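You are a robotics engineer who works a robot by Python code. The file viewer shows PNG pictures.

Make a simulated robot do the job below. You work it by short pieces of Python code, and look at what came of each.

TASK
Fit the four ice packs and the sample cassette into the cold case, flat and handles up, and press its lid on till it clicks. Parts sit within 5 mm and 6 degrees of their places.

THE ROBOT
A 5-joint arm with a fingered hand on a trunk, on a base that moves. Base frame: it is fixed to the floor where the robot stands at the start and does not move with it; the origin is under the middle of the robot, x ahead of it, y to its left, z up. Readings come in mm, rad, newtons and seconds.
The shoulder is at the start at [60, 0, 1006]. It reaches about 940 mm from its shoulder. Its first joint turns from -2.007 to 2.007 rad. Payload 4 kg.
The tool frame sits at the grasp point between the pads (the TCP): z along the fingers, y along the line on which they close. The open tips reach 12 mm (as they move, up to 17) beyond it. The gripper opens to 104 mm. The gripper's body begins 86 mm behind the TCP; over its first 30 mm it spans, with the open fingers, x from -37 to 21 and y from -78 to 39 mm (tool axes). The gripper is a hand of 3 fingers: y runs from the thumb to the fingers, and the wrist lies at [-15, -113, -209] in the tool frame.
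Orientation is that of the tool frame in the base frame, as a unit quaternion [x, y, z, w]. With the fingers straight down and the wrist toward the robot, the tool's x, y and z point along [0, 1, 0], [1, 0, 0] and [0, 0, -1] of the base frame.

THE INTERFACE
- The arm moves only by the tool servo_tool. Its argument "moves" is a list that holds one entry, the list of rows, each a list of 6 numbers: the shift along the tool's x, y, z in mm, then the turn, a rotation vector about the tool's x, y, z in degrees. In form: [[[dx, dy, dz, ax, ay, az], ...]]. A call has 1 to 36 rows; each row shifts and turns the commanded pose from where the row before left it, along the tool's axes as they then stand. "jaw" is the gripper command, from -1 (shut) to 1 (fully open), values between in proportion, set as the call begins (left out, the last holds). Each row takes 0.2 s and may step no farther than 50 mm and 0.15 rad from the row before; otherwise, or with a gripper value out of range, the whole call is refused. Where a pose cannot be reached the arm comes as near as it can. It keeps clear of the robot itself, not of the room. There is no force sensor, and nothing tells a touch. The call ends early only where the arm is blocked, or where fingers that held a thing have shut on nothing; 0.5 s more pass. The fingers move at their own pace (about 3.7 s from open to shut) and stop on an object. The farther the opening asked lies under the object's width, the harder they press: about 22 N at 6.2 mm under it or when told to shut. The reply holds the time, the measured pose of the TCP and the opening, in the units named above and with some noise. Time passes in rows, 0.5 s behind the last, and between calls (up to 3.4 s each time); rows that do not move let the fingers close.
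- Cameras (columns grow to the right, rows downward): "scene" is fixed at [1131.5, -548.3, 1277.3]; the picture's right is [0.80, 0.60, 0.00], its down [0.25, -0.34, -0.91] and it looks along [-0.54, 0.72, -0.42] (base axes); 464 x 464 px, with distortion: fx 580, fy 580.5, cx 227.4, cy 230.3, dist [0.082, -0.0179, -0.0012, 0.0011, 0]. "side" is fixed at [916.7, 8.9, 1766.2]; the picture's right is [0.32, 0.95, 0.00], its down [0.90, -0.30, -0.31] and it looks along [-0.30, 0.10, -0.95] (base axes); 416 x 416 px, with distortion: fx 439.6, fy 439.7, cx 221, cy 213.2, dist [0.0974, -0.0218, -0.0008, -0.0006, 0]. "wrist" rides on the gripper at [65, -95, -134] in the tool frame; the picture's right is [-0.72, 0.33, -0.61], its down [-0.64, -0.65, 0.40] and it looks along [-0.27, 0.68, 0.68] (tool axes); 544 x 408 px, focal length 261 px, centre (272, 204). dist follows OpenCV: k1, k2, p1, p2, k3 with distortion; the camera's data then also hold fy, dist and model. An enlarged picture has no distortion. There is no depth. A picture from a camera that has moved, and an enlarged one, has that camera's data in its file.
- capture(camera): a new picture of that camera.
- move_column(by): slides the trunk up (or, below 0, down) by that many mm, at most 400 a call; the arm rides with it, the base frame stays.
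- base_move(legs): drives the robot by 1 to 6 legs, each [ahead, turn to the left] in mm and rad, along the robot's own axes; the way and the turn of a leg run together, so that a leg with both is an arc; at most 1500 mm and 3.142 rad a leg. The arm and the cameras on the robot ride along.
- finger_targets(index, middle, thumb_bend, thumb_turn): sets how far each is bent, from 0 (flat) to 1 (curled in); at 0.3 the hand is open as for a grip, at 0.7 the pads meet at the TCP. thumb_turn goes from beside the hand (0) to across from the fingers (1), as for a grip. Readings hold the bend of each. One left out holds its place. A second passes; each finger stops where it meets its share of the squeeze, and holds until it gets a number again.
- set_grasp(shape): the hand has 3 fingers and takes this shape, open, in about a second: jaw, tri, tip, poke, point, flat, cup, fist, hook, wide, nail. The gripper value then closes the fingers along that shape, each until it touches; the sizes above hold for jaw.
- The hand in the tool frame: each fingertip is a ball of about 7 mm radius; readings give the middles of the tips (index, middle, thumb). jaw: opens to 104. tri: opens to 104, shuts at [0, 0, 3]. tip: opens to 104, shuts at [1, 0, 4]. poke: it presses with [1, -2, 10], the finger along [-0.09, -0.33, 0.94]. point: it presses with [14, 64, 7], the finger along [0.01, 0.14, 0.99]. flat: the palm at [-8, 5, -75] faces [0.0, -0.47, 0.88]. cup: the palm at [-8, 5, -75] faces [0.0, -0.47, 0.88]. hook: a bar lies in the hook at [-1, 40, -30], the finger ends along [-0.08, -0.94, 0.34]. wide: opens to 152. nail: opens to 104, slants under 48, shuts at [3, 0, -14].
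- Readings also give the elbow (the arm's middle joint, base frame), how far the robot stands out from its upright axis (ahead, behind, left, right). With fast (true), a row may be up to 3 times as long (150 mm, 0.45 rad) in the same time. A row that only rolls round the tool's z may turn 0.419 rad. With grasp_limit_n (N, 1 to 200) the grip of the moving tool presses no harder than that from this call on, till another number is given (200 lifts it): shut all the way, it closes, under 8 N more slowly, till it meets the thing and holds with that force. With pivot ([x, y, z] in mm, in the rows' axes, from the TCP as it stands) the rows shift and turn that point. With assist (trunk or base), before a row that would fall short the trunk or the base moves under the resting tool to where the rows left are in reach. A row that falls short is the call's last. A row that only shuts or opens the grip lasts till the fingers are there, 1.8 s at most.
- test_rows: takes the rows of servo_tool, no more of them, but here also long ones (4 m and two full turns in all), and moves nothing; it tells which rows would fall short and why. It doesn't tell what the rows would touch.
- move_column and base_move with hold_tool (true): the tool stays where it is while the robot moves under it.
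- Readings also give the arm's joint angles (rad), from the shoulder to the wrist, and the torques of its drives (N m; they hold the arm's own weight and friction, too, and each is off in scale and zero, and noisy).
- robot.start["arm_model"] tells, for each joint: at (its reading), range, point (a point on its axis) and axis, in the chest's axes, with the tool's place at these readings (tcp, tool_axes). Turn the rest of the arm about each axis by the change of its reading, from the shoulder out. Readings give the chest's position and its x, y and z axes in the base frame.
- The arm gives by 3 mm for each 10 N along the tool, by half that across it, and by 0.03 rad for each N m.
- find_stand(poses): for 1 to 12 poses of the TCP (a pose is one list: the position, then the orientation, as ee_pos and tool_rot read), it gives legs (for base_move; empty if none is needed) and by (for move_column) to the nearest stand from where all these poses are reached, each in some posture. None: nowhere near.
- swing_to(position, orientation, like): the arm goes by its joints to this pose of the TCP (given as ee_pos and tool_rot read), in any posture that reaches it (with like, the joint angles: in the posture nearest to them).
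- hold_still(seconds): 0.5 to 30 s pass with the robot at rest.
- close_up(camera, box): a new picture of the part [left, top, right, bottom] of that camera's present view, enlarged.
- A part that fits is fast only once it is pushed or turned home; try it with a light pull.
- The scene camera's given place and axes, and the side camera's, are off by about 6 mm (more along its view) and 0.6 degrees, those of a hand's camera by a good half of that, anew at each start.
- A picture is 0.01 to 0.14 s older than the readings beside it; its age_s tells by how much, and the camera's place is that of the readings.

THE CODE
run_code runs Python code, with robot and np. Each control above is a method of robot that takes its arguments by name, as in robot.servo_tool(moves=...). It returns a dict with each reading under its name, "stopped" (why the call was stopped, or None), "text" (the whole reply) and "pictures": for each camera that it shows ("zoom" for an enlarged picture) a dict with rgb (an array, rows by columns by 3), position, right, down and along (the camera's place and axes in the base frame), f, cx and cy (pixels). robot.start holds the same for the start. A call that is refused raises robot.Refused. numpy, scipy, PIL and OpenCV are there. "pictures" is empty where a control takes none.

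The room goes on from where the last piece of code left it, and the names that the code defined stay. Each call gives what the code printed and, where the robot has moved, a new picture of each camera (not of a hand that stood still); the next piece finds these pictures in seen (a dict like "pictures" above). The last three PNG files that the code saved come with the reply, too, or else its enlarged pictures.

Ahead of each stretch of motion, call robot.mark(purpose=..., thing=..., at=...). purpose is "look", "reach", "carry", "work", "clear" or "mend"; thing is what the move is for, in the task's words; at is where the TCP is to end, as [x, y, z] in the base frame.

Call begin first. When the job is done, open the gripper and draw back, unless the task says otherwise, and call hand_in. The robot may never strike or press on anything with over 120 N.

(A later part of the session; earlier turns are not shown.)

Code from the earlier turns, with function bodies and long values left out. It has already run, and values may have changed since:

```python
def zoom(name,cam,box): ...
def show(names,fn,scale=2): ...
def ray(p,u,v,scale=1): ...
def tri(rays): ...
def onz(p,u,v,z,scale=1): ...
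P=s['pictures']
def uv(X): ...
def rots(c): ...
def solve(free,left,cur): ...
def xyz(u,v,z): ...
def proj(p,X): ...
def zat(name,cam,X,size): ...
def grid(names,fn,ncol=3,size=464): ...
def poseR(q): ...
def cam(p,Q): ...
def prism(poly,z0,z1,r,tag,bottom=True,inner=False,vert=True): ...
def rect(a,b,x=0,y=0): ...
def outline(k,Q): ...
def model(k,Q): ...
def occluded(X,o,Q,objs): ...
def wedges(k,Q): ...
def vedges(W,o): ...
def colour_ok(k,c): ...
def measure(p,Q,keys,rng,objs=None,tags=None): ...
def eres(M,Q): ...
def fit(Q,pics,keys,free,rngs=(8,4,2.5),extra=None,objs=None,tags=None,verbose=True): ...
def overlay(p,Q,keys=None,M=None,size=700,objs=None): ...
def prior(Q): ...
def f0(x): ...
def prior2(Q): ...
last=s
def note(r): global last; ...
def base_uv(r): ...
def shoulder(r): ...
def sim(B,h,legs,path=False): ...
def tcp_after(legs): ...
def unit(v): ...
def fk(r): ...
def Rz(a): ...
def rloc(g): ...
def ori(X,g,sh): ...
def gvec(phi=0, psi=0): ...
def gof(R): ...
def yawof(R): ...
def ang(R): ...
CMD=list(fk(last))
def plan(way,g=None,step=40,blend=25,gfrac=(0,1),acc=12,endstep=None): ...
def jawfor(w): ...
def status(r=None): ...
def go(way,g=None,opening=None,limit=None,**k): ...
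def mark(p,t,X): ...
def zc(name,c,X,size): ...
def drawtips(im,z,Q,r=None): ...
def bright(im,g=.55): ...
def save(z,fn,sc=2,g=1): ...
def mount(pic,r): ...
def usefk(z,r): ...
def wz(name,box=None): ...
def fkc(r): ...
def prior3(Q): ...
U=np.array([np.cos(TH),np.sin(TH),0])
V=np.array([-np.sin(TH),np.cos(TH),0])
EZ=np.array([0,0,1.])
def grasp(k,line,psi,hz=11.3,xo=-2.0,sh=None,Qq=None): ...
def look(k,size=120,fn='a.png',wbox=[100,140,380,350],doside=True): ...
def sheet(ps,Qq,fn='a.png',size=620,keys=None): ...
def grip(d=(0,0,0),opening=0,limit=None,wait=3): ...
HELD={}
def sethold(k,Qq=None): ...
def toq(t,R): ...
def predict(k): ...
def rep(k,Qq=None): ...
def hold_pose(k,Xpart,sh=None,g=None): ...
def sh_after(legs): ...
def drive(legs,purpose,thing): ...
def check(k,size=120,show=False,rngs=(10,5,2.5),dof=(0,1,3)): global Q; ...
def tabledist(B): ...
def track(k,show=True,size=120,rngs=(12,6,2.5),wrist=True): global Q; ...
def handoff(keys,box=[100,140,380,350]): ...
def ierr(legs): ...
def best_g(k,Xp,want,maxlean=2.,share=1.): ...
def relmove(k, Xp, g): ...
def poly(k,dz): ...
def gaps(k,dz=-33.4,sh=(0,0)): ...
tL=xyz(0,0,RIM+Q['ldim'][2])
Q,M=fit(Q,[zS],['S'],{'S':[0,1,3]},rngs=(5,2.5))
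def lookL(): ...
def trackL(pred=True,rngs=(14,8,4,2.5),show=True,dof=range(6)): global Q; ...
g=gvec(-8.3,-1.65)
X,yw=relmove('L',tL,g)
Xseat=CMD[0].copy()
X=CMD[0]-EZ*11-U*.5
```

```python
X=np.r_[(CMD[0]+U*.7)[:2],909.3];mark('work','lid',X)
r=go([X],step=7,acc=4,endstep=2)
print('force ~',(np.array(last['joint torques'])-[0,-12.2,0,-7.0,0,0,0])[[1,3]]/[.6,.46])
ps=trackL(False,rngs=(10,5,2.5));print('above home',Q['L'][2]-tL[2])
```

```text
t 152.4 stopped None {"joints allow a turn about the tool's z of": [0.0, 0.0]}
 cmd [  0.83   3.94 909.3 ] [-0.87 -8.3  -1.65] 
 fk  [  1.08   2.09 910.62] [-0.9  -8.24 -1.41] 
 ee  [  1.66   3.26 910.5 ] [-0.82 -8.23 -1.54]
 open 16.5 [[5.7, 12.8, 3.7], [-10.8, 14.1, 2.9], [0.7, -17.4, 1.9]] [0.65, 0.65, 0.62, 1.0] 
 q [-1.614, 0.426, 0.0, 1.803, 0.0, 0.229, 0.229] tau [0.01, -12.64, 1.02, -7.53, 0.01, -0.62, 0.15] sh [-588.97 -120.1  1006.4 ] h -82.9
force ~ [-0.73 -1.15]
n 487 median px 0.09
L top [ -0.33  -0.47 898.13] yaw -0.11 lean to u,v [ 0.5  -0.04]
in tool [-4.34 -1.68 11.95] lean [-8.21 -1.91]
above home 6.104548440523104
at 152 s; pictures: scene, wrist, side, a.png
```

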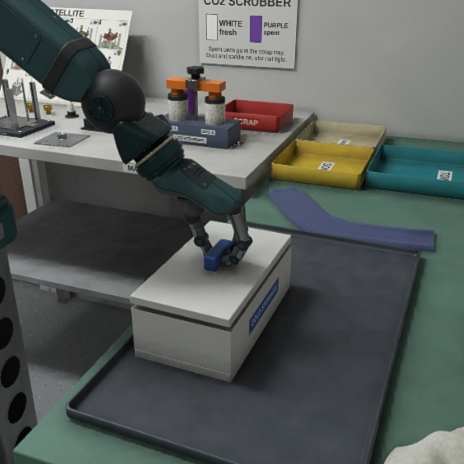

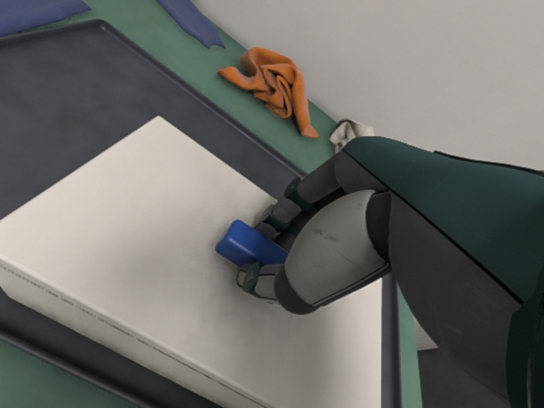

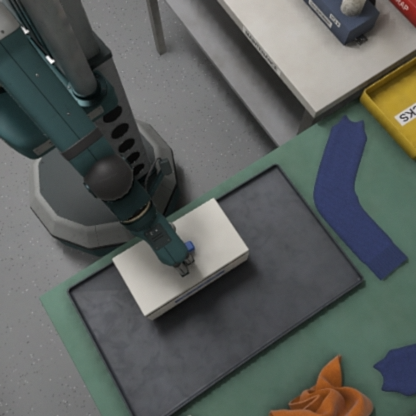

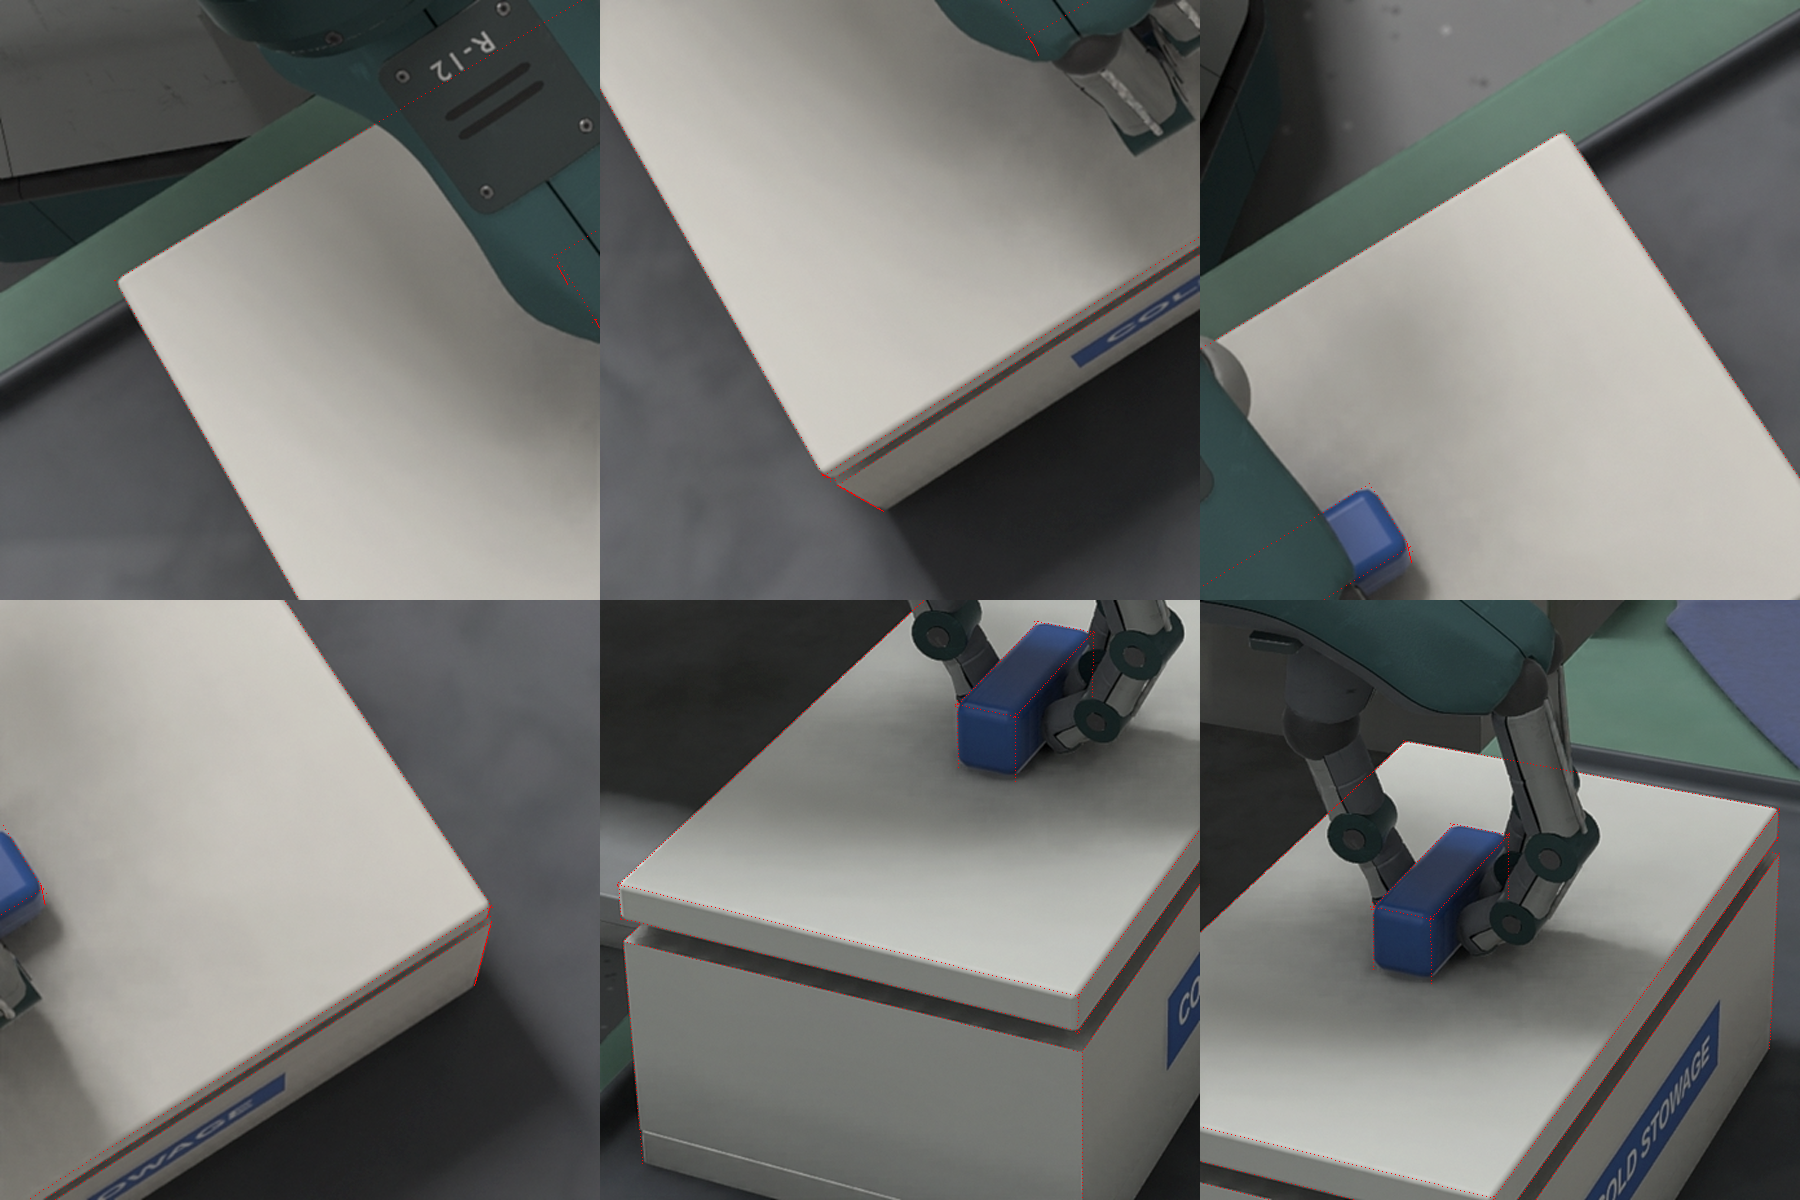

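```python
def lidstate(show=False):
    print('force ~',(np.array(last['joint torques'])-[0,-12.3,0,-7.4,0,0,0])[[1,3]]/[.6,.46])
    Q['L'][2]=max(892.44,fk(last)[0][2]-12.5) if last['opening']<22 else 892.44
    trackL(False,rngs=(14,8,4,2.5),show=show);print('== above rim seat %.2f'%(Q['L'][2]-892.44))
c=CMD[0].copy()
mark('mend','lid',np.r_[c[:2],880])
r=go([np.r_[c[:2],922]],step=6,acc=4);lidstate()
c=c+np.r_[(tL-Q['L'][:3])[:2],0]*.5
r=go([np.r_[c[:2],903]],step=5,acc=3);lidstate(True)
```

```text
t 153.4 stopped None {"joints allow a turn about the tool's z of": [0.0, 0.0]}
 cmd [  0.83   3.94 922.  ] [-0.74 -8.3  -1.65] 
 fk  [  1.02   3.36 922.71] [-0.78 -8.25 -1.47] 
 ee  [  0.98   3.02 922.2 ] [-0.73 -8.48 -1.49]
 open 16.5 [[5.7, 12.8, 3.7], [-10.8, 14.1, 2.9], [0.7, -17.4, 1.9]] [0.65, 0.65, 0.62, 1.0] 
 q [-1.616, 0.408, 0.0, 1.792, 0.0, 0.257, 0.229] tau [-0.04, -12.59, 0.95, -7.2, 0.01, -0.67, 0.19] sh [-588.97 -120.1  1006.4 ] h -82.9
force ~ [-0.48  0.43]
n 479 median px 0.07
L top [ -0.52   0.45 909.51] yaw -0.08 lean to u,v [ 0.49 -0.15]
in tool [-4.79 -1.84 12.6 ] lean [-8.11 -1.96]
== above rim seat 17.07
t 154.8 stopped None {"joints allow a turn about the tool's z of": [0.0, 0.0]}
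 cmd [  1.09   3.72 903.  ] [-0.77 -8.3  -1.65] 
 fk  [  1.63   2.23 905.63] [-0.9  -8.25 -1.47] 
 ee  [  2.61   3.33 905.4 ] [-0.81 -8.32 -1.46]
 open 16.5 [[6.7, 12.6, 4.2], [-10.9, 13.1, 3.7], [0.7, -17.4, 1.9]] [0.66, 0.66, 0.62, 1.0] 
 q [-1.614, 0.435, 0.0, 1.806, 0.0, 0.216, 0.229] tau [0.65, -11.08, 0.9, -4.62, 0.0, -0.14, -0.01] sh [-588.97 -120.1  1006.51] h -82.9
force ~ [2.03 6.04]
n 490 median px 0.08
L top [ -0.26  -0.11 893.6 ] yaw 0.09 lean to u,v [-0.    0.02]
in tool [-4.06 -2.16 11.52] lean [-8.27 -1.47]
== above rim seat 1.16
at 155 s; pictures: scene, wrist, side, a.png
```

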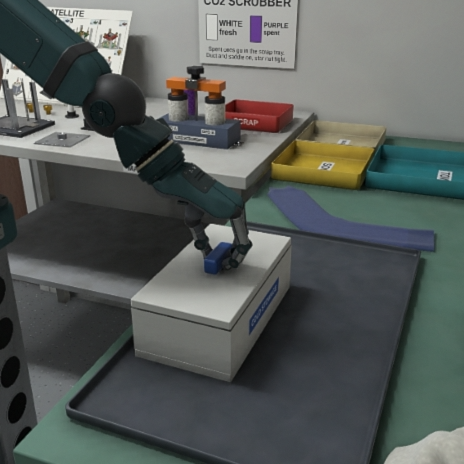

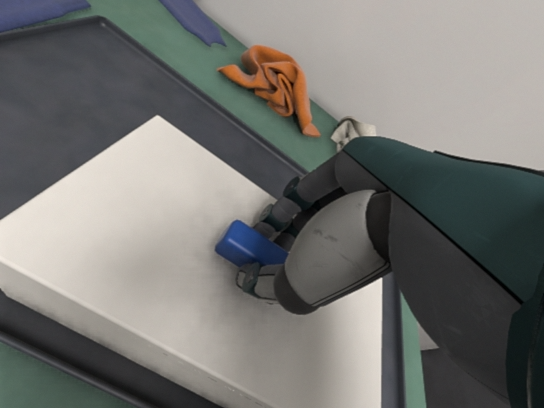

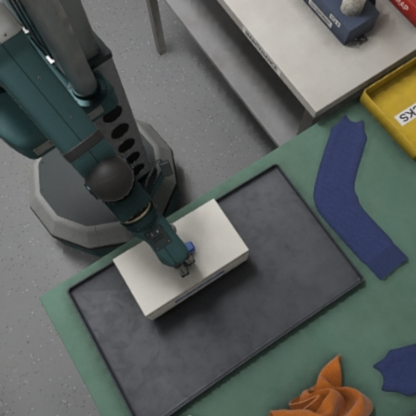

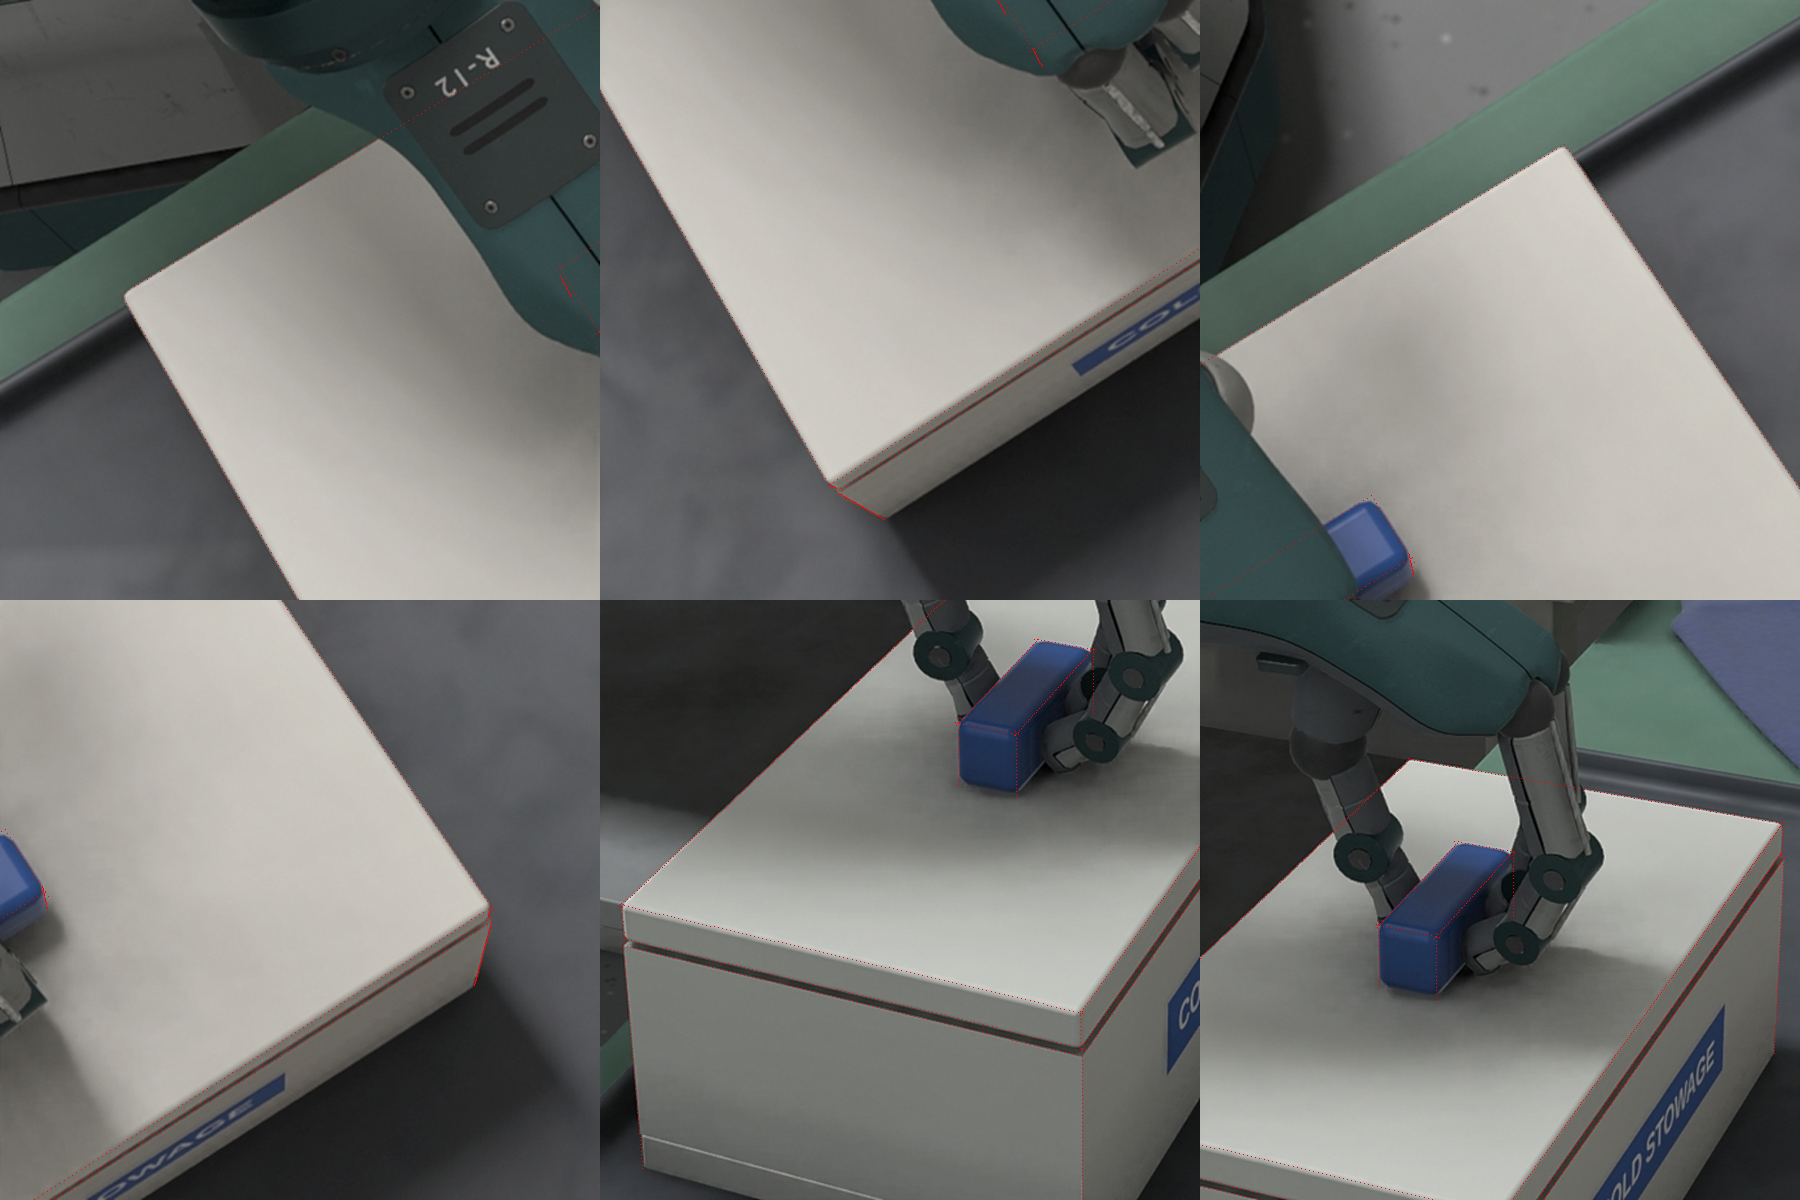

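```python
c=CMD[0].copy()
mark('work','lid',np.r_[c[:2],883])
r=go([np.r_[(c-U*.6)[:2],883]],step=4,acc=2);lidstate()
mark('work','lid',np.r_[c[:2],905])
r=go([np.r_[c[:2],905.2]],step=5,acc=3,endstep=1);lidstate(True)
```

```text
t 156.4 stopped None {"joints allow a turn about the tool's z of": [0.0, 0.0]}
 cmd [  0.49   3.72 883.  ] [-0.76 -8.3  -1.65] 
 fk  [  2.4    3.3  902.71] [-0.81 -8.3  -2.2 ] 
 ee  [  3.04   3.42 901.8 ] [-0.71 -8.31 -2.21]
 open 19.3 [[5.7, 12.5, 3.8], [-10.8, 13.0, 1.7], [1.2, -17.0, 1.8]] [0.66, 0.67, 0.61, 1.0] 
 q [-1.614, 0.445, 0.0, 1.81, 0.0, 0.192, 0.227] tau [0.14, 3.76, 0.91, 8.9, 0.02, 2.32, -0.46] sh [-590.64 -119.37 1006.71] h -82.9
force ~ [26.77 35.43]
n 488 median px 0.07
L top [ -0.2   -0.1  892.42] yaw 0.05 lean to u,v [0.01 0.03]
in tool [-4.86 -2.94  9.58] lean [-8.33 -2.21]
== above rim seat -0.02
t 158.1 stopped None {"joints allow a turn about the tool's z of": [0.0, 0.0]}
 cmd [  1.09   3.72 905.2 ] [-0.86 -8.3  -1.65] 
 fk  [  2.11   3.19 905.51] [-0.8  -8.17 -1.45] 
 ee  [  2.34   3.5  905.  ] [-0.81 -8.25 -1.37]
 open 17.2 [[5.9, 12.7, 3.8], [-11.3, 13.4, 2.7], [1.2, -17.0, 1.8]] [0.66, 0.65, 0.61, 1.0] 
 q [-1.614, 0.435, 0.0, 1.806, 0.0, 0.216, 0.227] tau [0.49, -13.32, 1.07, -6.34, 0.03, -0.38, 0.14] sh [-588.4  -119.11 1006.71] h -82.9
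force ~ [-1.7  2.3]
n 487 median px 0.07
L top [ -0.2   -0.13 892.48] yaw 0.05 lean to u,v [-0.    0.03]
in tool [-5.16 -2.6  12.36] lean [-8.19 -1.45]
== above rim seat 0.04
at 158 s; pictures: scene, wrist, side, a.png
```

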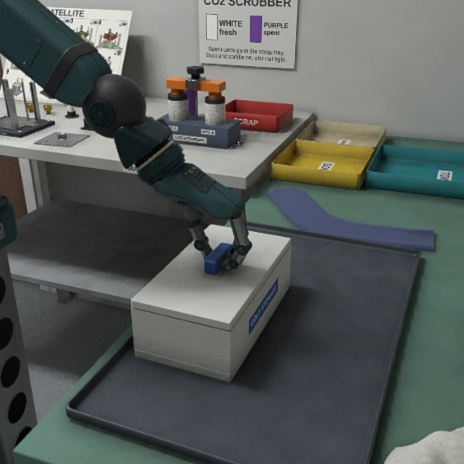

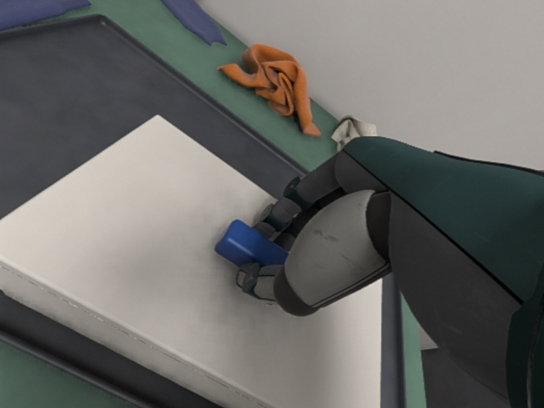

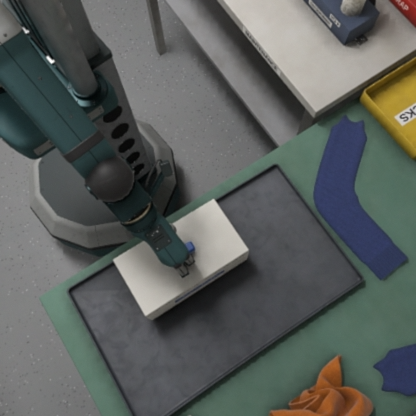

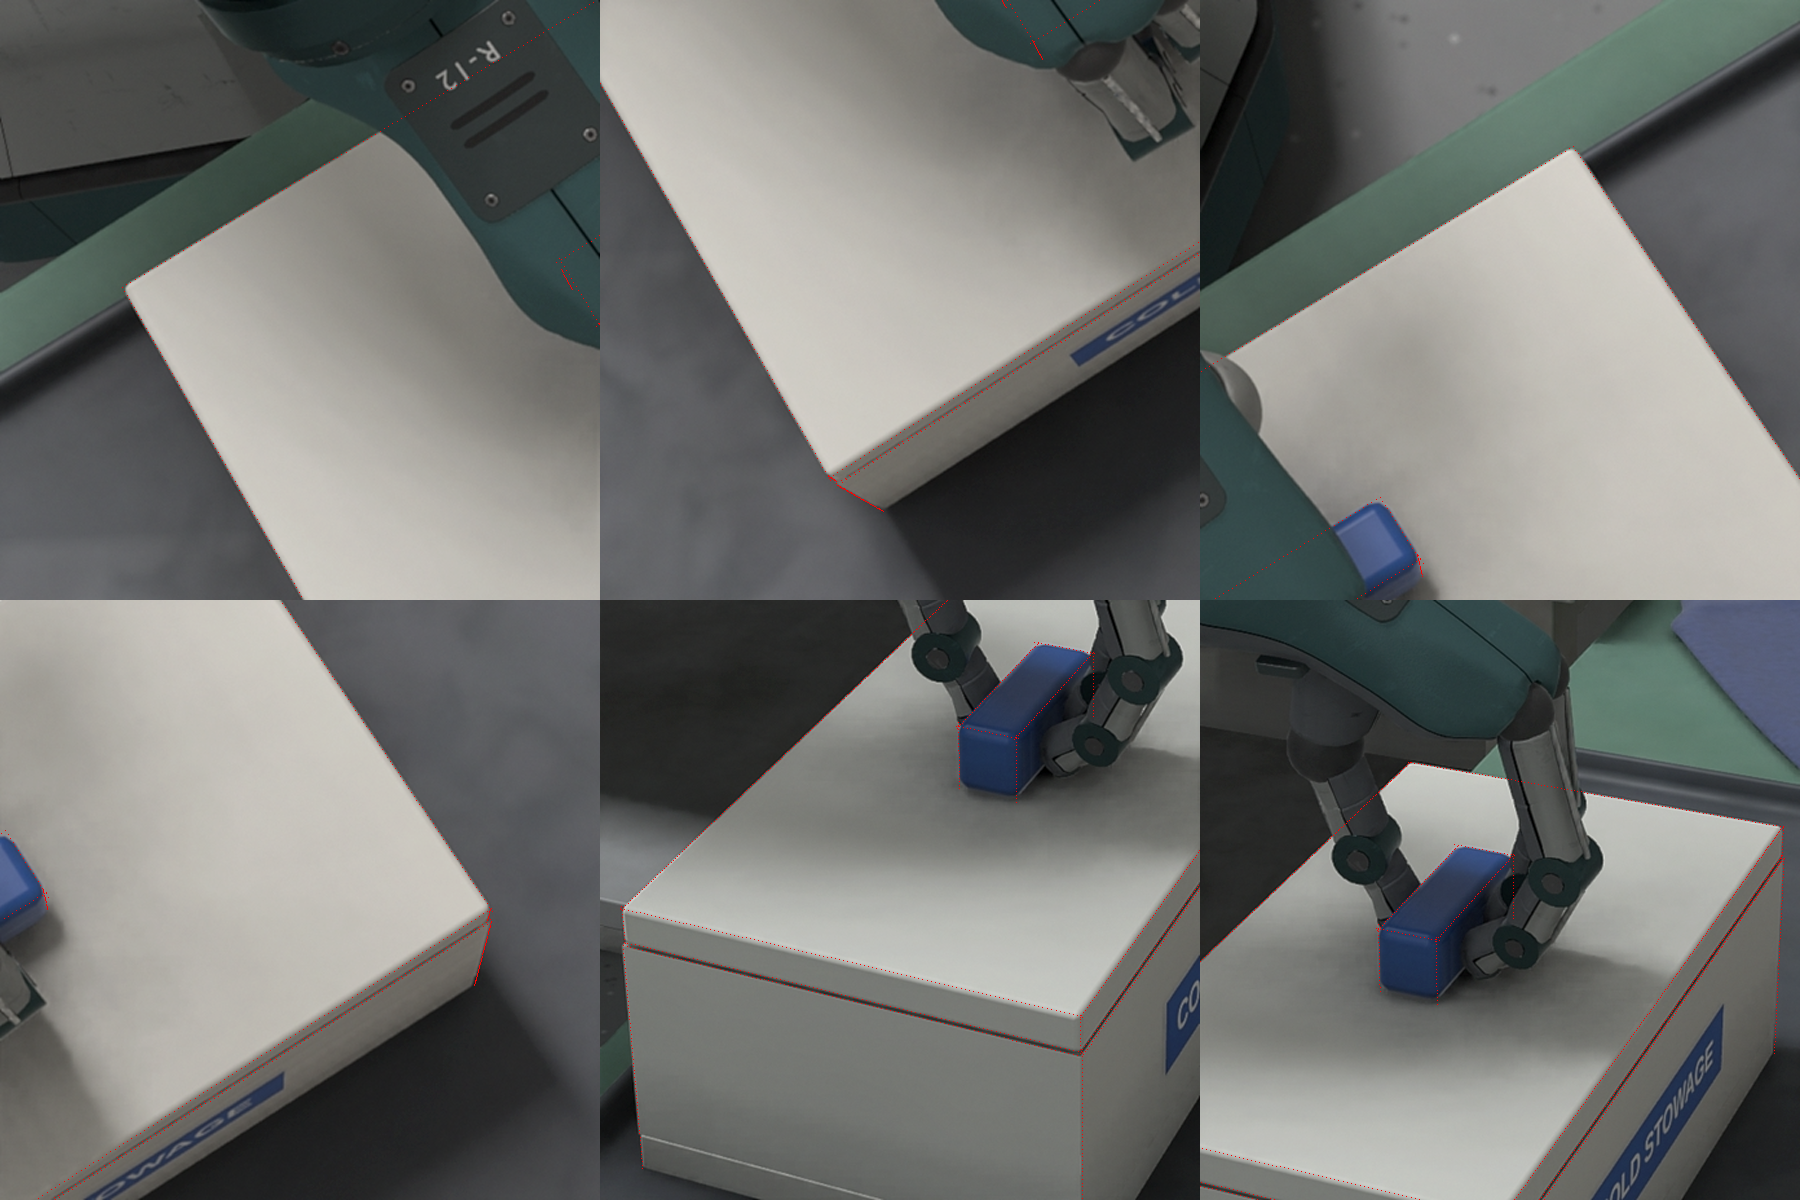

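```python
r=go([CMD[0]+EZ*1.3]);lidstate(True)
```

```text
t 158.5 stopped None {"joints allow a turn about the tool's z of": [0.0, 0.0]}
 cmd [  1.09   3.72 906.5 ] [-0.85 -8.3  -1.65] 
 fk  [  1.41   2.9  905.54] [-0.81 -8.15 -1.32] 
 ee  [  2.22   3.43 905.3 ] [-0.81 -8.25 -1.37]
 open 16.8 [[5.9, 12.7, 3.8], [-12.0, 13.8, 4.5], [1.2, -17.0, 1.8]] [0.65, 0.65, 0.61, 1.0] 
 q [-1.614, 0.433, 0.0, 1.808, 0.0, 0.218, 0.227] tau [0.7, -14.0, 0.95, -7.17, 0.02, -0.47, 0.13] sh [-588.12 -119.18 1006.81] h -82.9
force ~ [-2.83  0.5 ]
n 488 median px 0.08
L top [ -0.22  -0.13 892.48] yaw 0.05 lean to u,v [-0.01  0.03]
in tool [-4.87 -1.88 12.45] lean [-8.17 -1.32]
== above rim seat 0.04
at 158 s; pictures: scene, wrist, side, a.png
```

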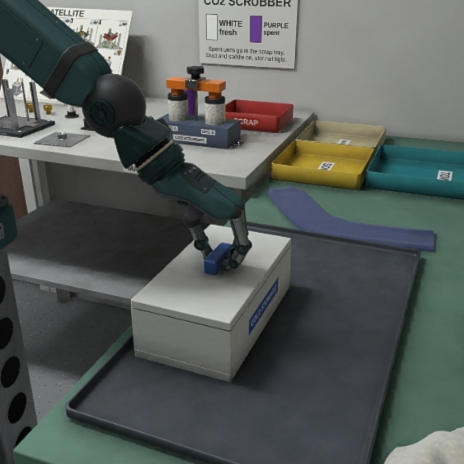

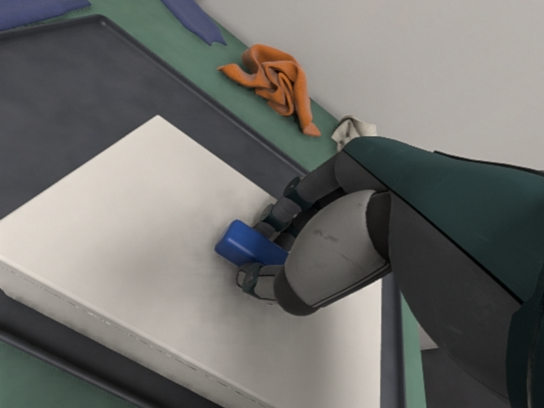

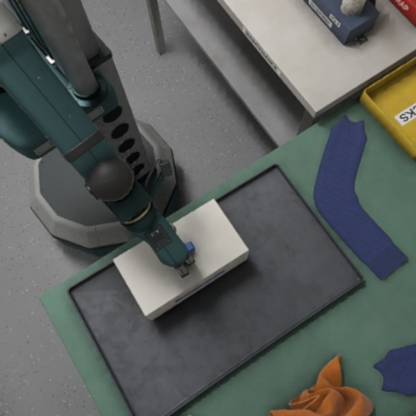

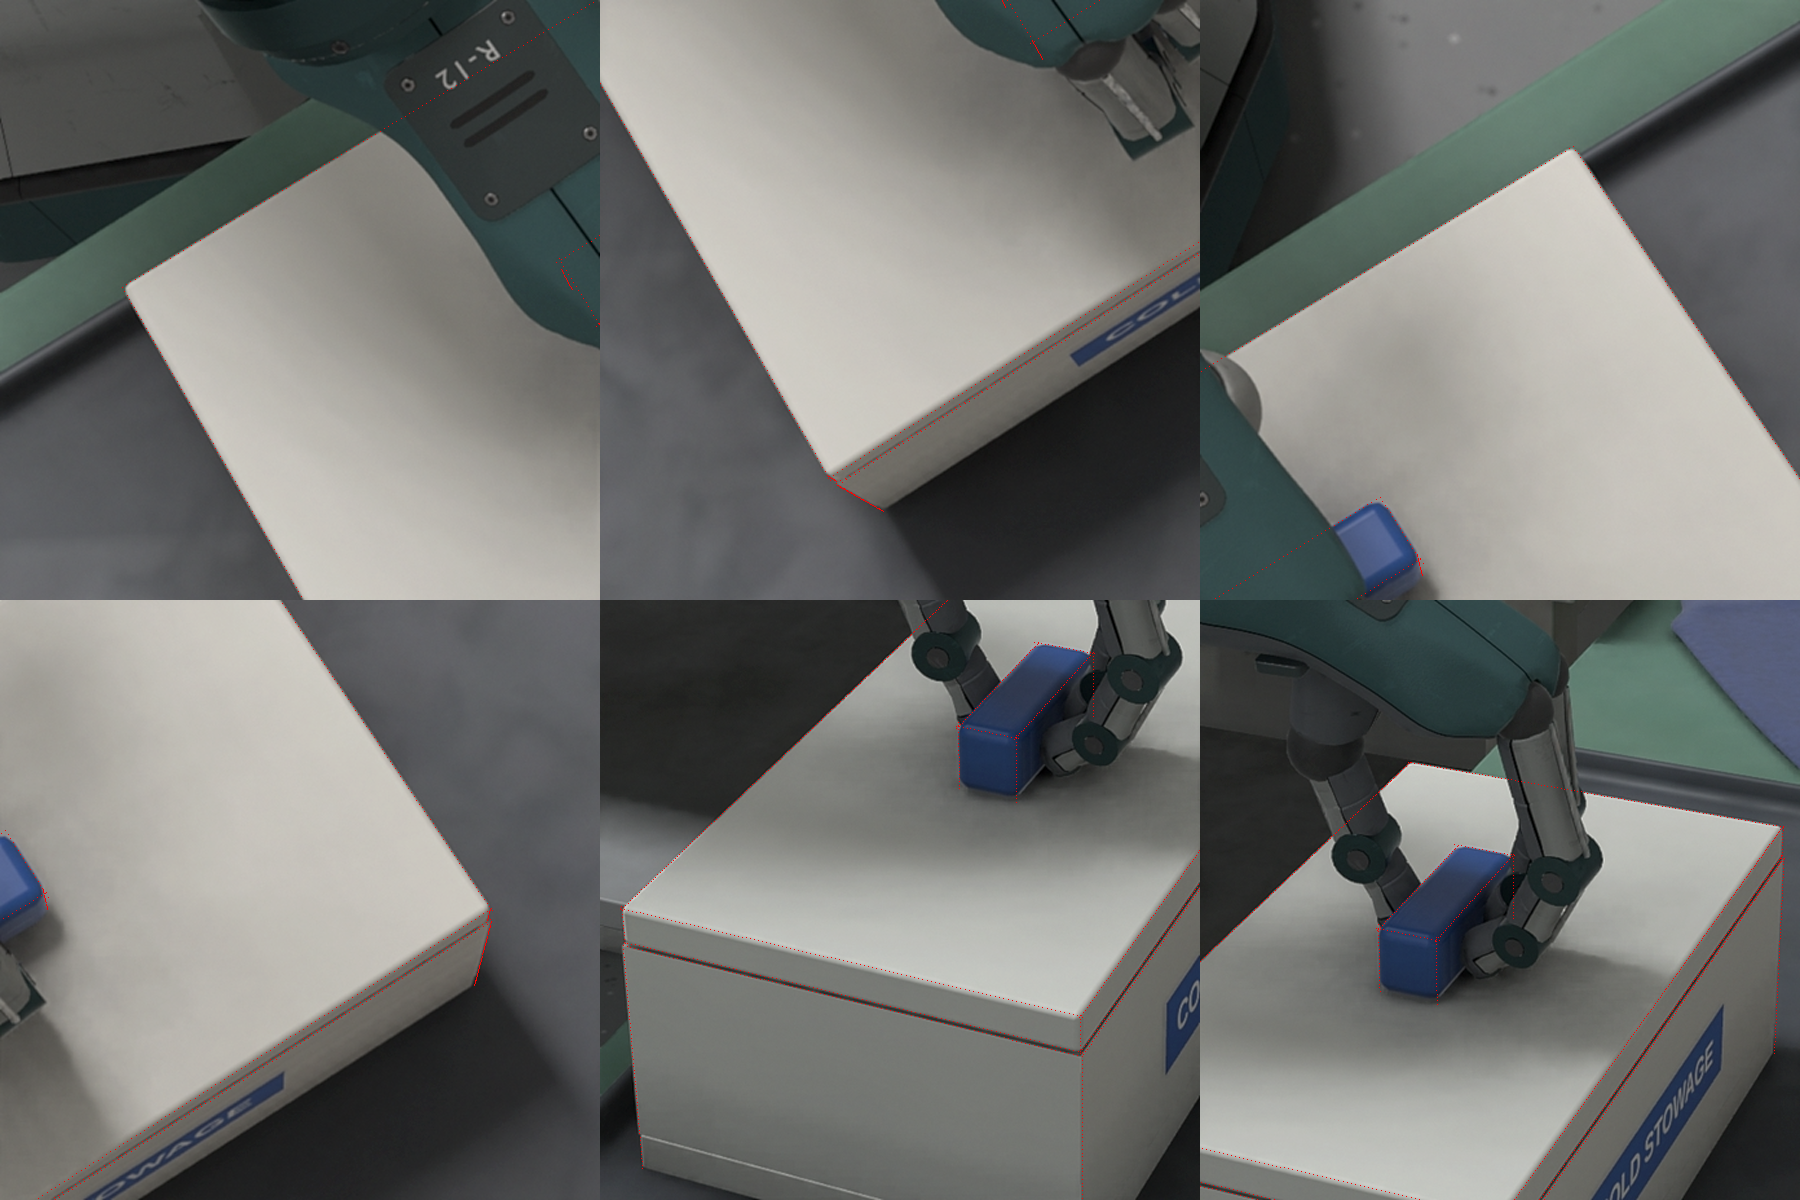

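```python
X=xyz(-110,-20,1010);mark('clear','lid',X)
r=grip(opening=38)
r=go([CMD[0]+EZ*55,X],gvec(0,0),opening=80,blend=25,step=28,acc=7,gfrac=(.3,1))
HELD['L']=HELD['L'];lidstate(True);check('case',190,rngs=(5,2.5))
def dif(c):
    a=P[c]['rgb'];b=robot.capture(camera=c)['pictures'][c]['rgb'];return [a,b]
grid(dif('side')+dif('scene'),'b.png',2,560)
```

```text
t 159.8 stopped None {"joints allow a turn about the tool's z of": [0.0, 0.0]}
 cmd [  1.09   3.72 906.5 ] [-0.85 -8.3  -1.65] 
 fk  [  0.83   2.7  908.3 ] [-0.9  -8.25 -1.47] 
 ee  [  0.71   2.36 907.6 ] [-0.82 -8.14 -1.61]
 open 39.2 [[6.2, 25.6, 4.2], [-10.5, 26.5, 3.4], [-0.3, -26.5, 1.3]] [0.56, 0.56, 0.53, 1.0] 
 q [-1.614, 0.429, 0.0, 1.808, 0.0, 0.22, 0.229] tau [0.08, -11.67, 1.02, -6.68, 0.04, -0.49, 0.13] sh [-588.8  -119.42 1006.9 ] h -82.9
t 162.3 stopped None {"joints allow a turn about the tool's z of": [0.0, 0.0]}
 cmd [-110.  -20. 1010.] [ 9.97 -0.   -0.  ] 
 fk  [-109.82  -20.56 1009.92] [ 9.89  0.   -0.04] 
 ee  [-108.96  -21.16 1009.  ] [ 9.94 -0.06 -0.1 ]
 open 79.4 [[5.4, 46.8, 3.5], [-10.3, 47.6, 3.9], [0.4, -48.4, 2.9]] [0.39, 0.39, 0.4, 0.99] 
 q [-1.62, 0.014, 0.0, 2.025, 0.0, 0.456, 0.0] tau [-0.38, -7.14, 1.04, -7.51, 0.04, -0.4, 0.2] sh [-588.89 -119.4  1006.9 ] h -82.9
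force ~ [ 8.6  -0.24]
n 566 median px 0.07
L top [ -0.22  -0.15 892.46] yaw 0.05 lean to u,v [0.02 0.02]
in tool [  1.29 111.39 117.54] lean [-0.01 -0.07]
== above rim seat 0.02
n 93 median px 0.06
case top [ -0.37  -0.13 880.5 ] yaw 0.00 lean to u,v [0. 0.]
  moved [-0.32 -0.17  0.    0.01  0.    0.  ]
at 162 s; pictures: scene, wrist, side, a.png, b.png
```

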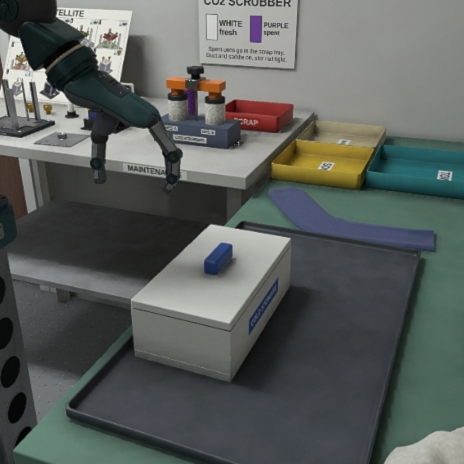

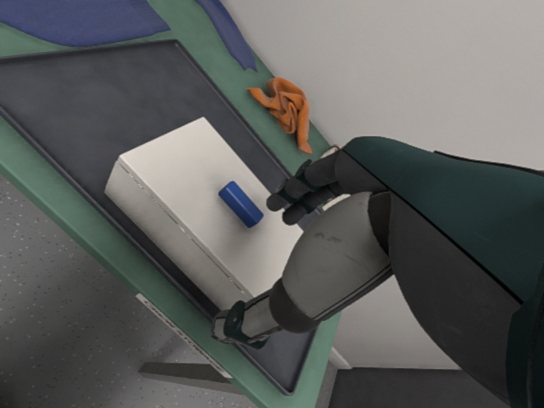

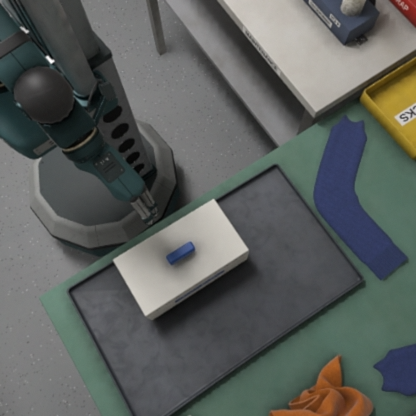

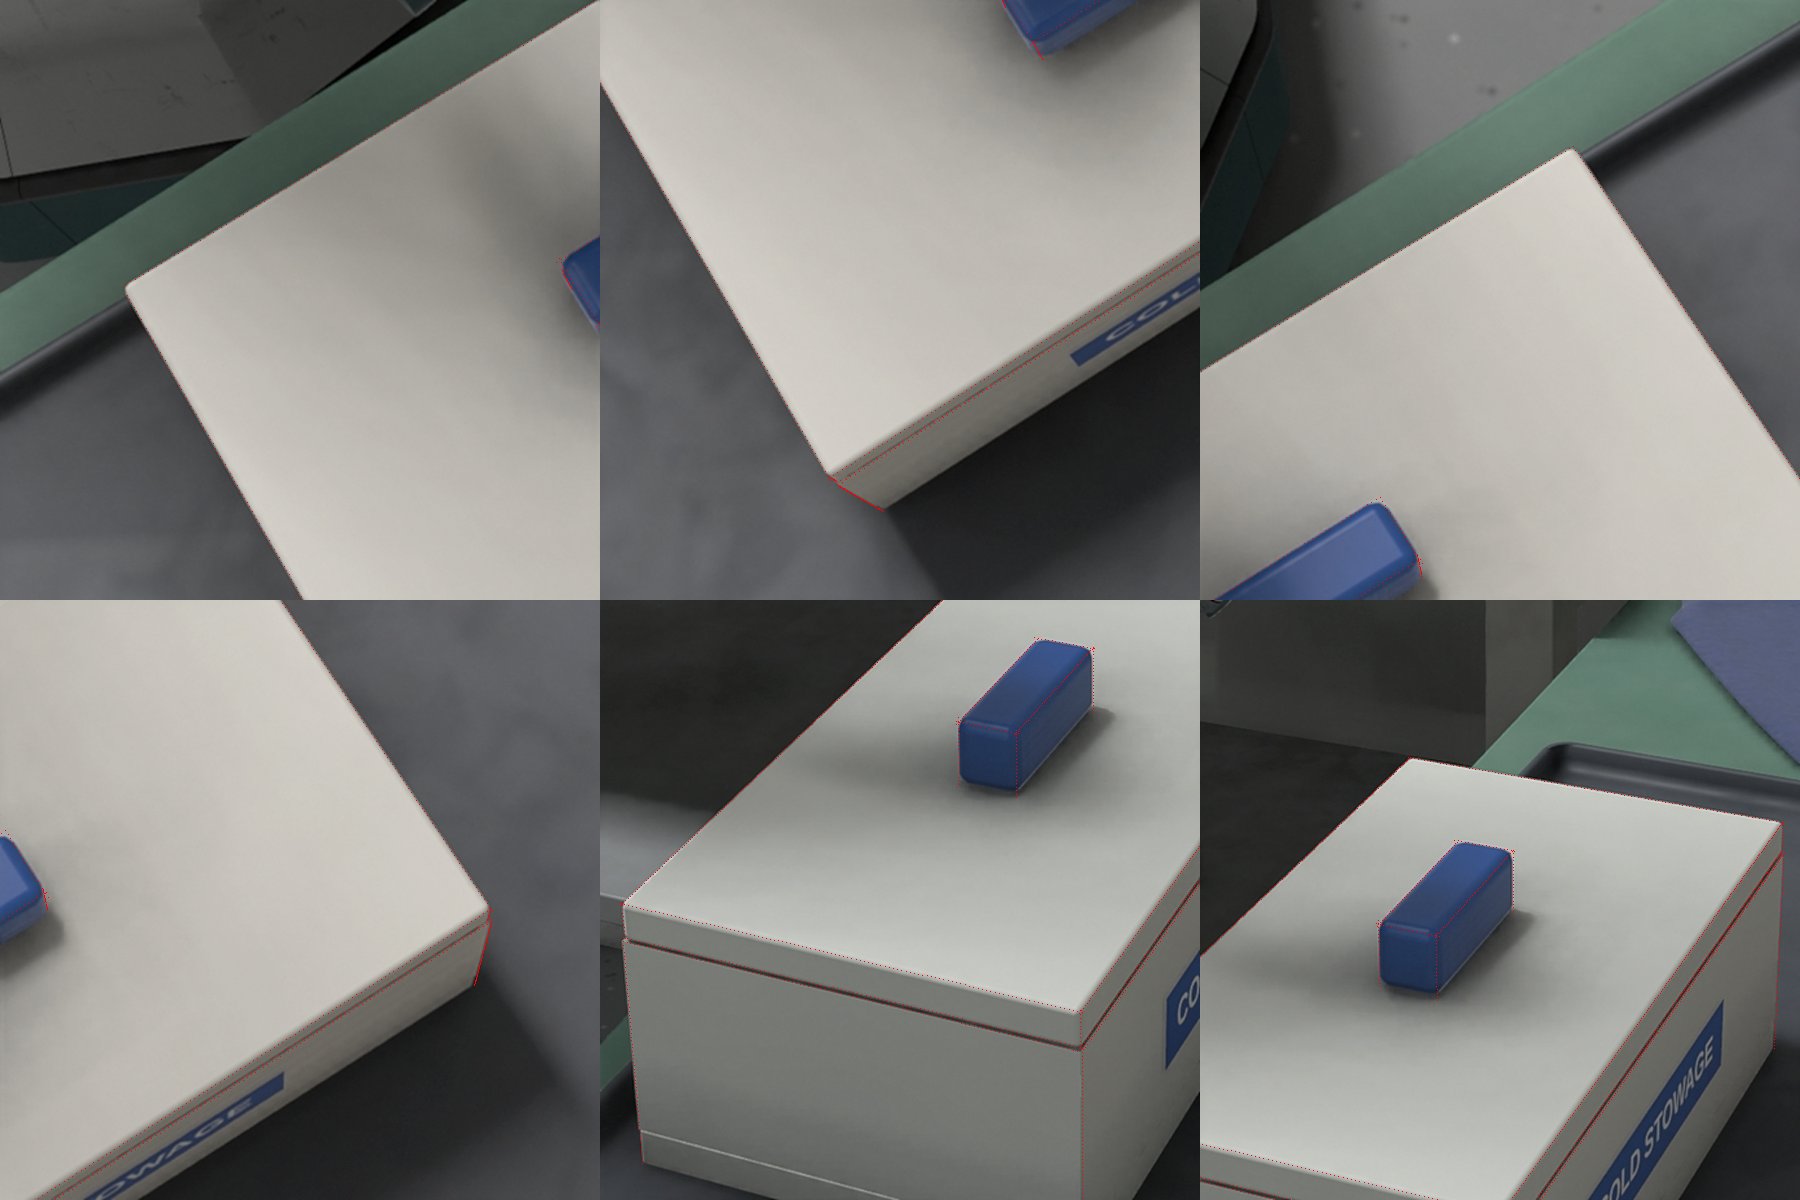

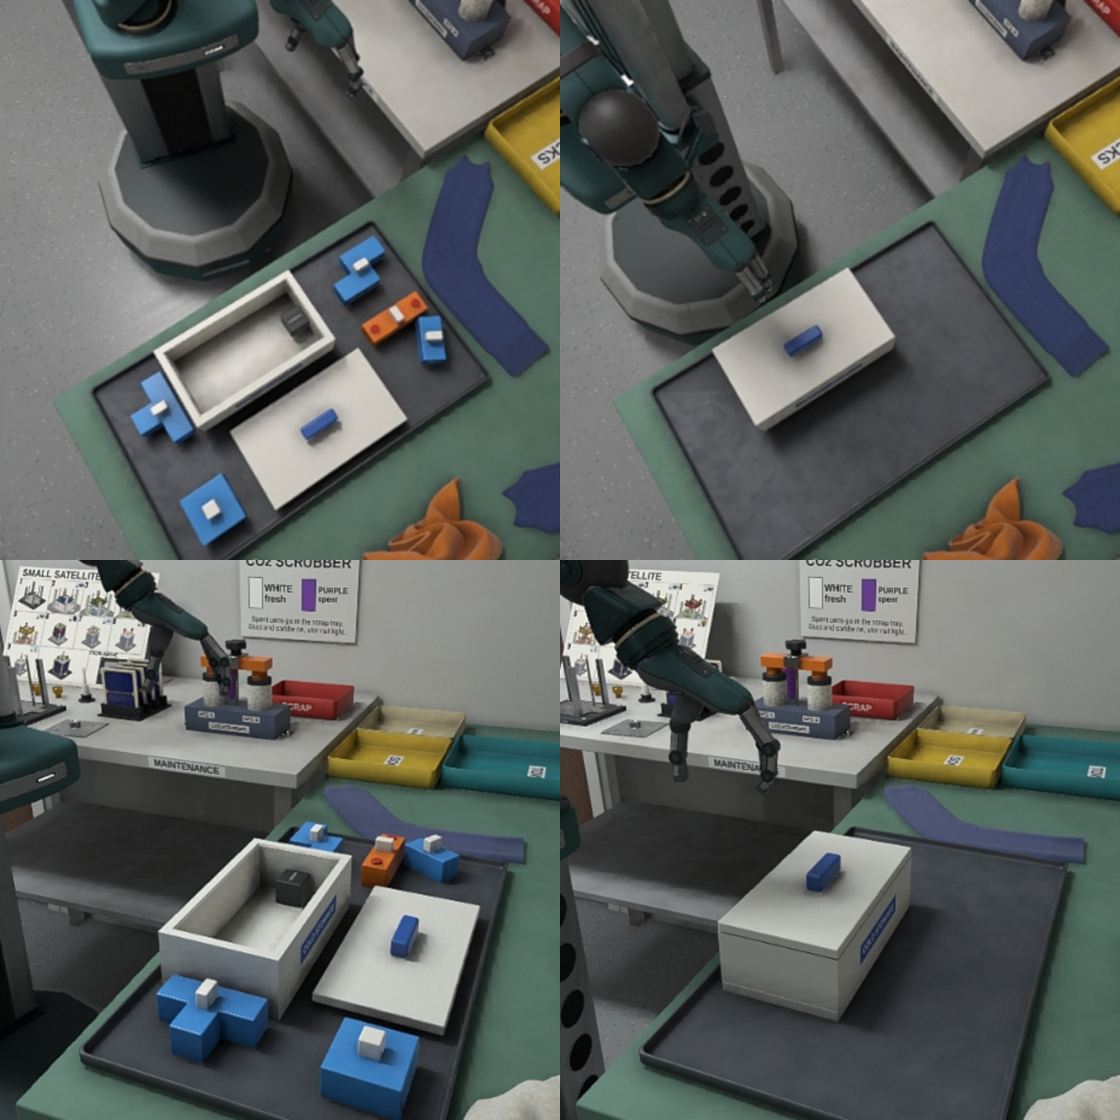

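Request:
hand_in()

```text
Handed in.
```

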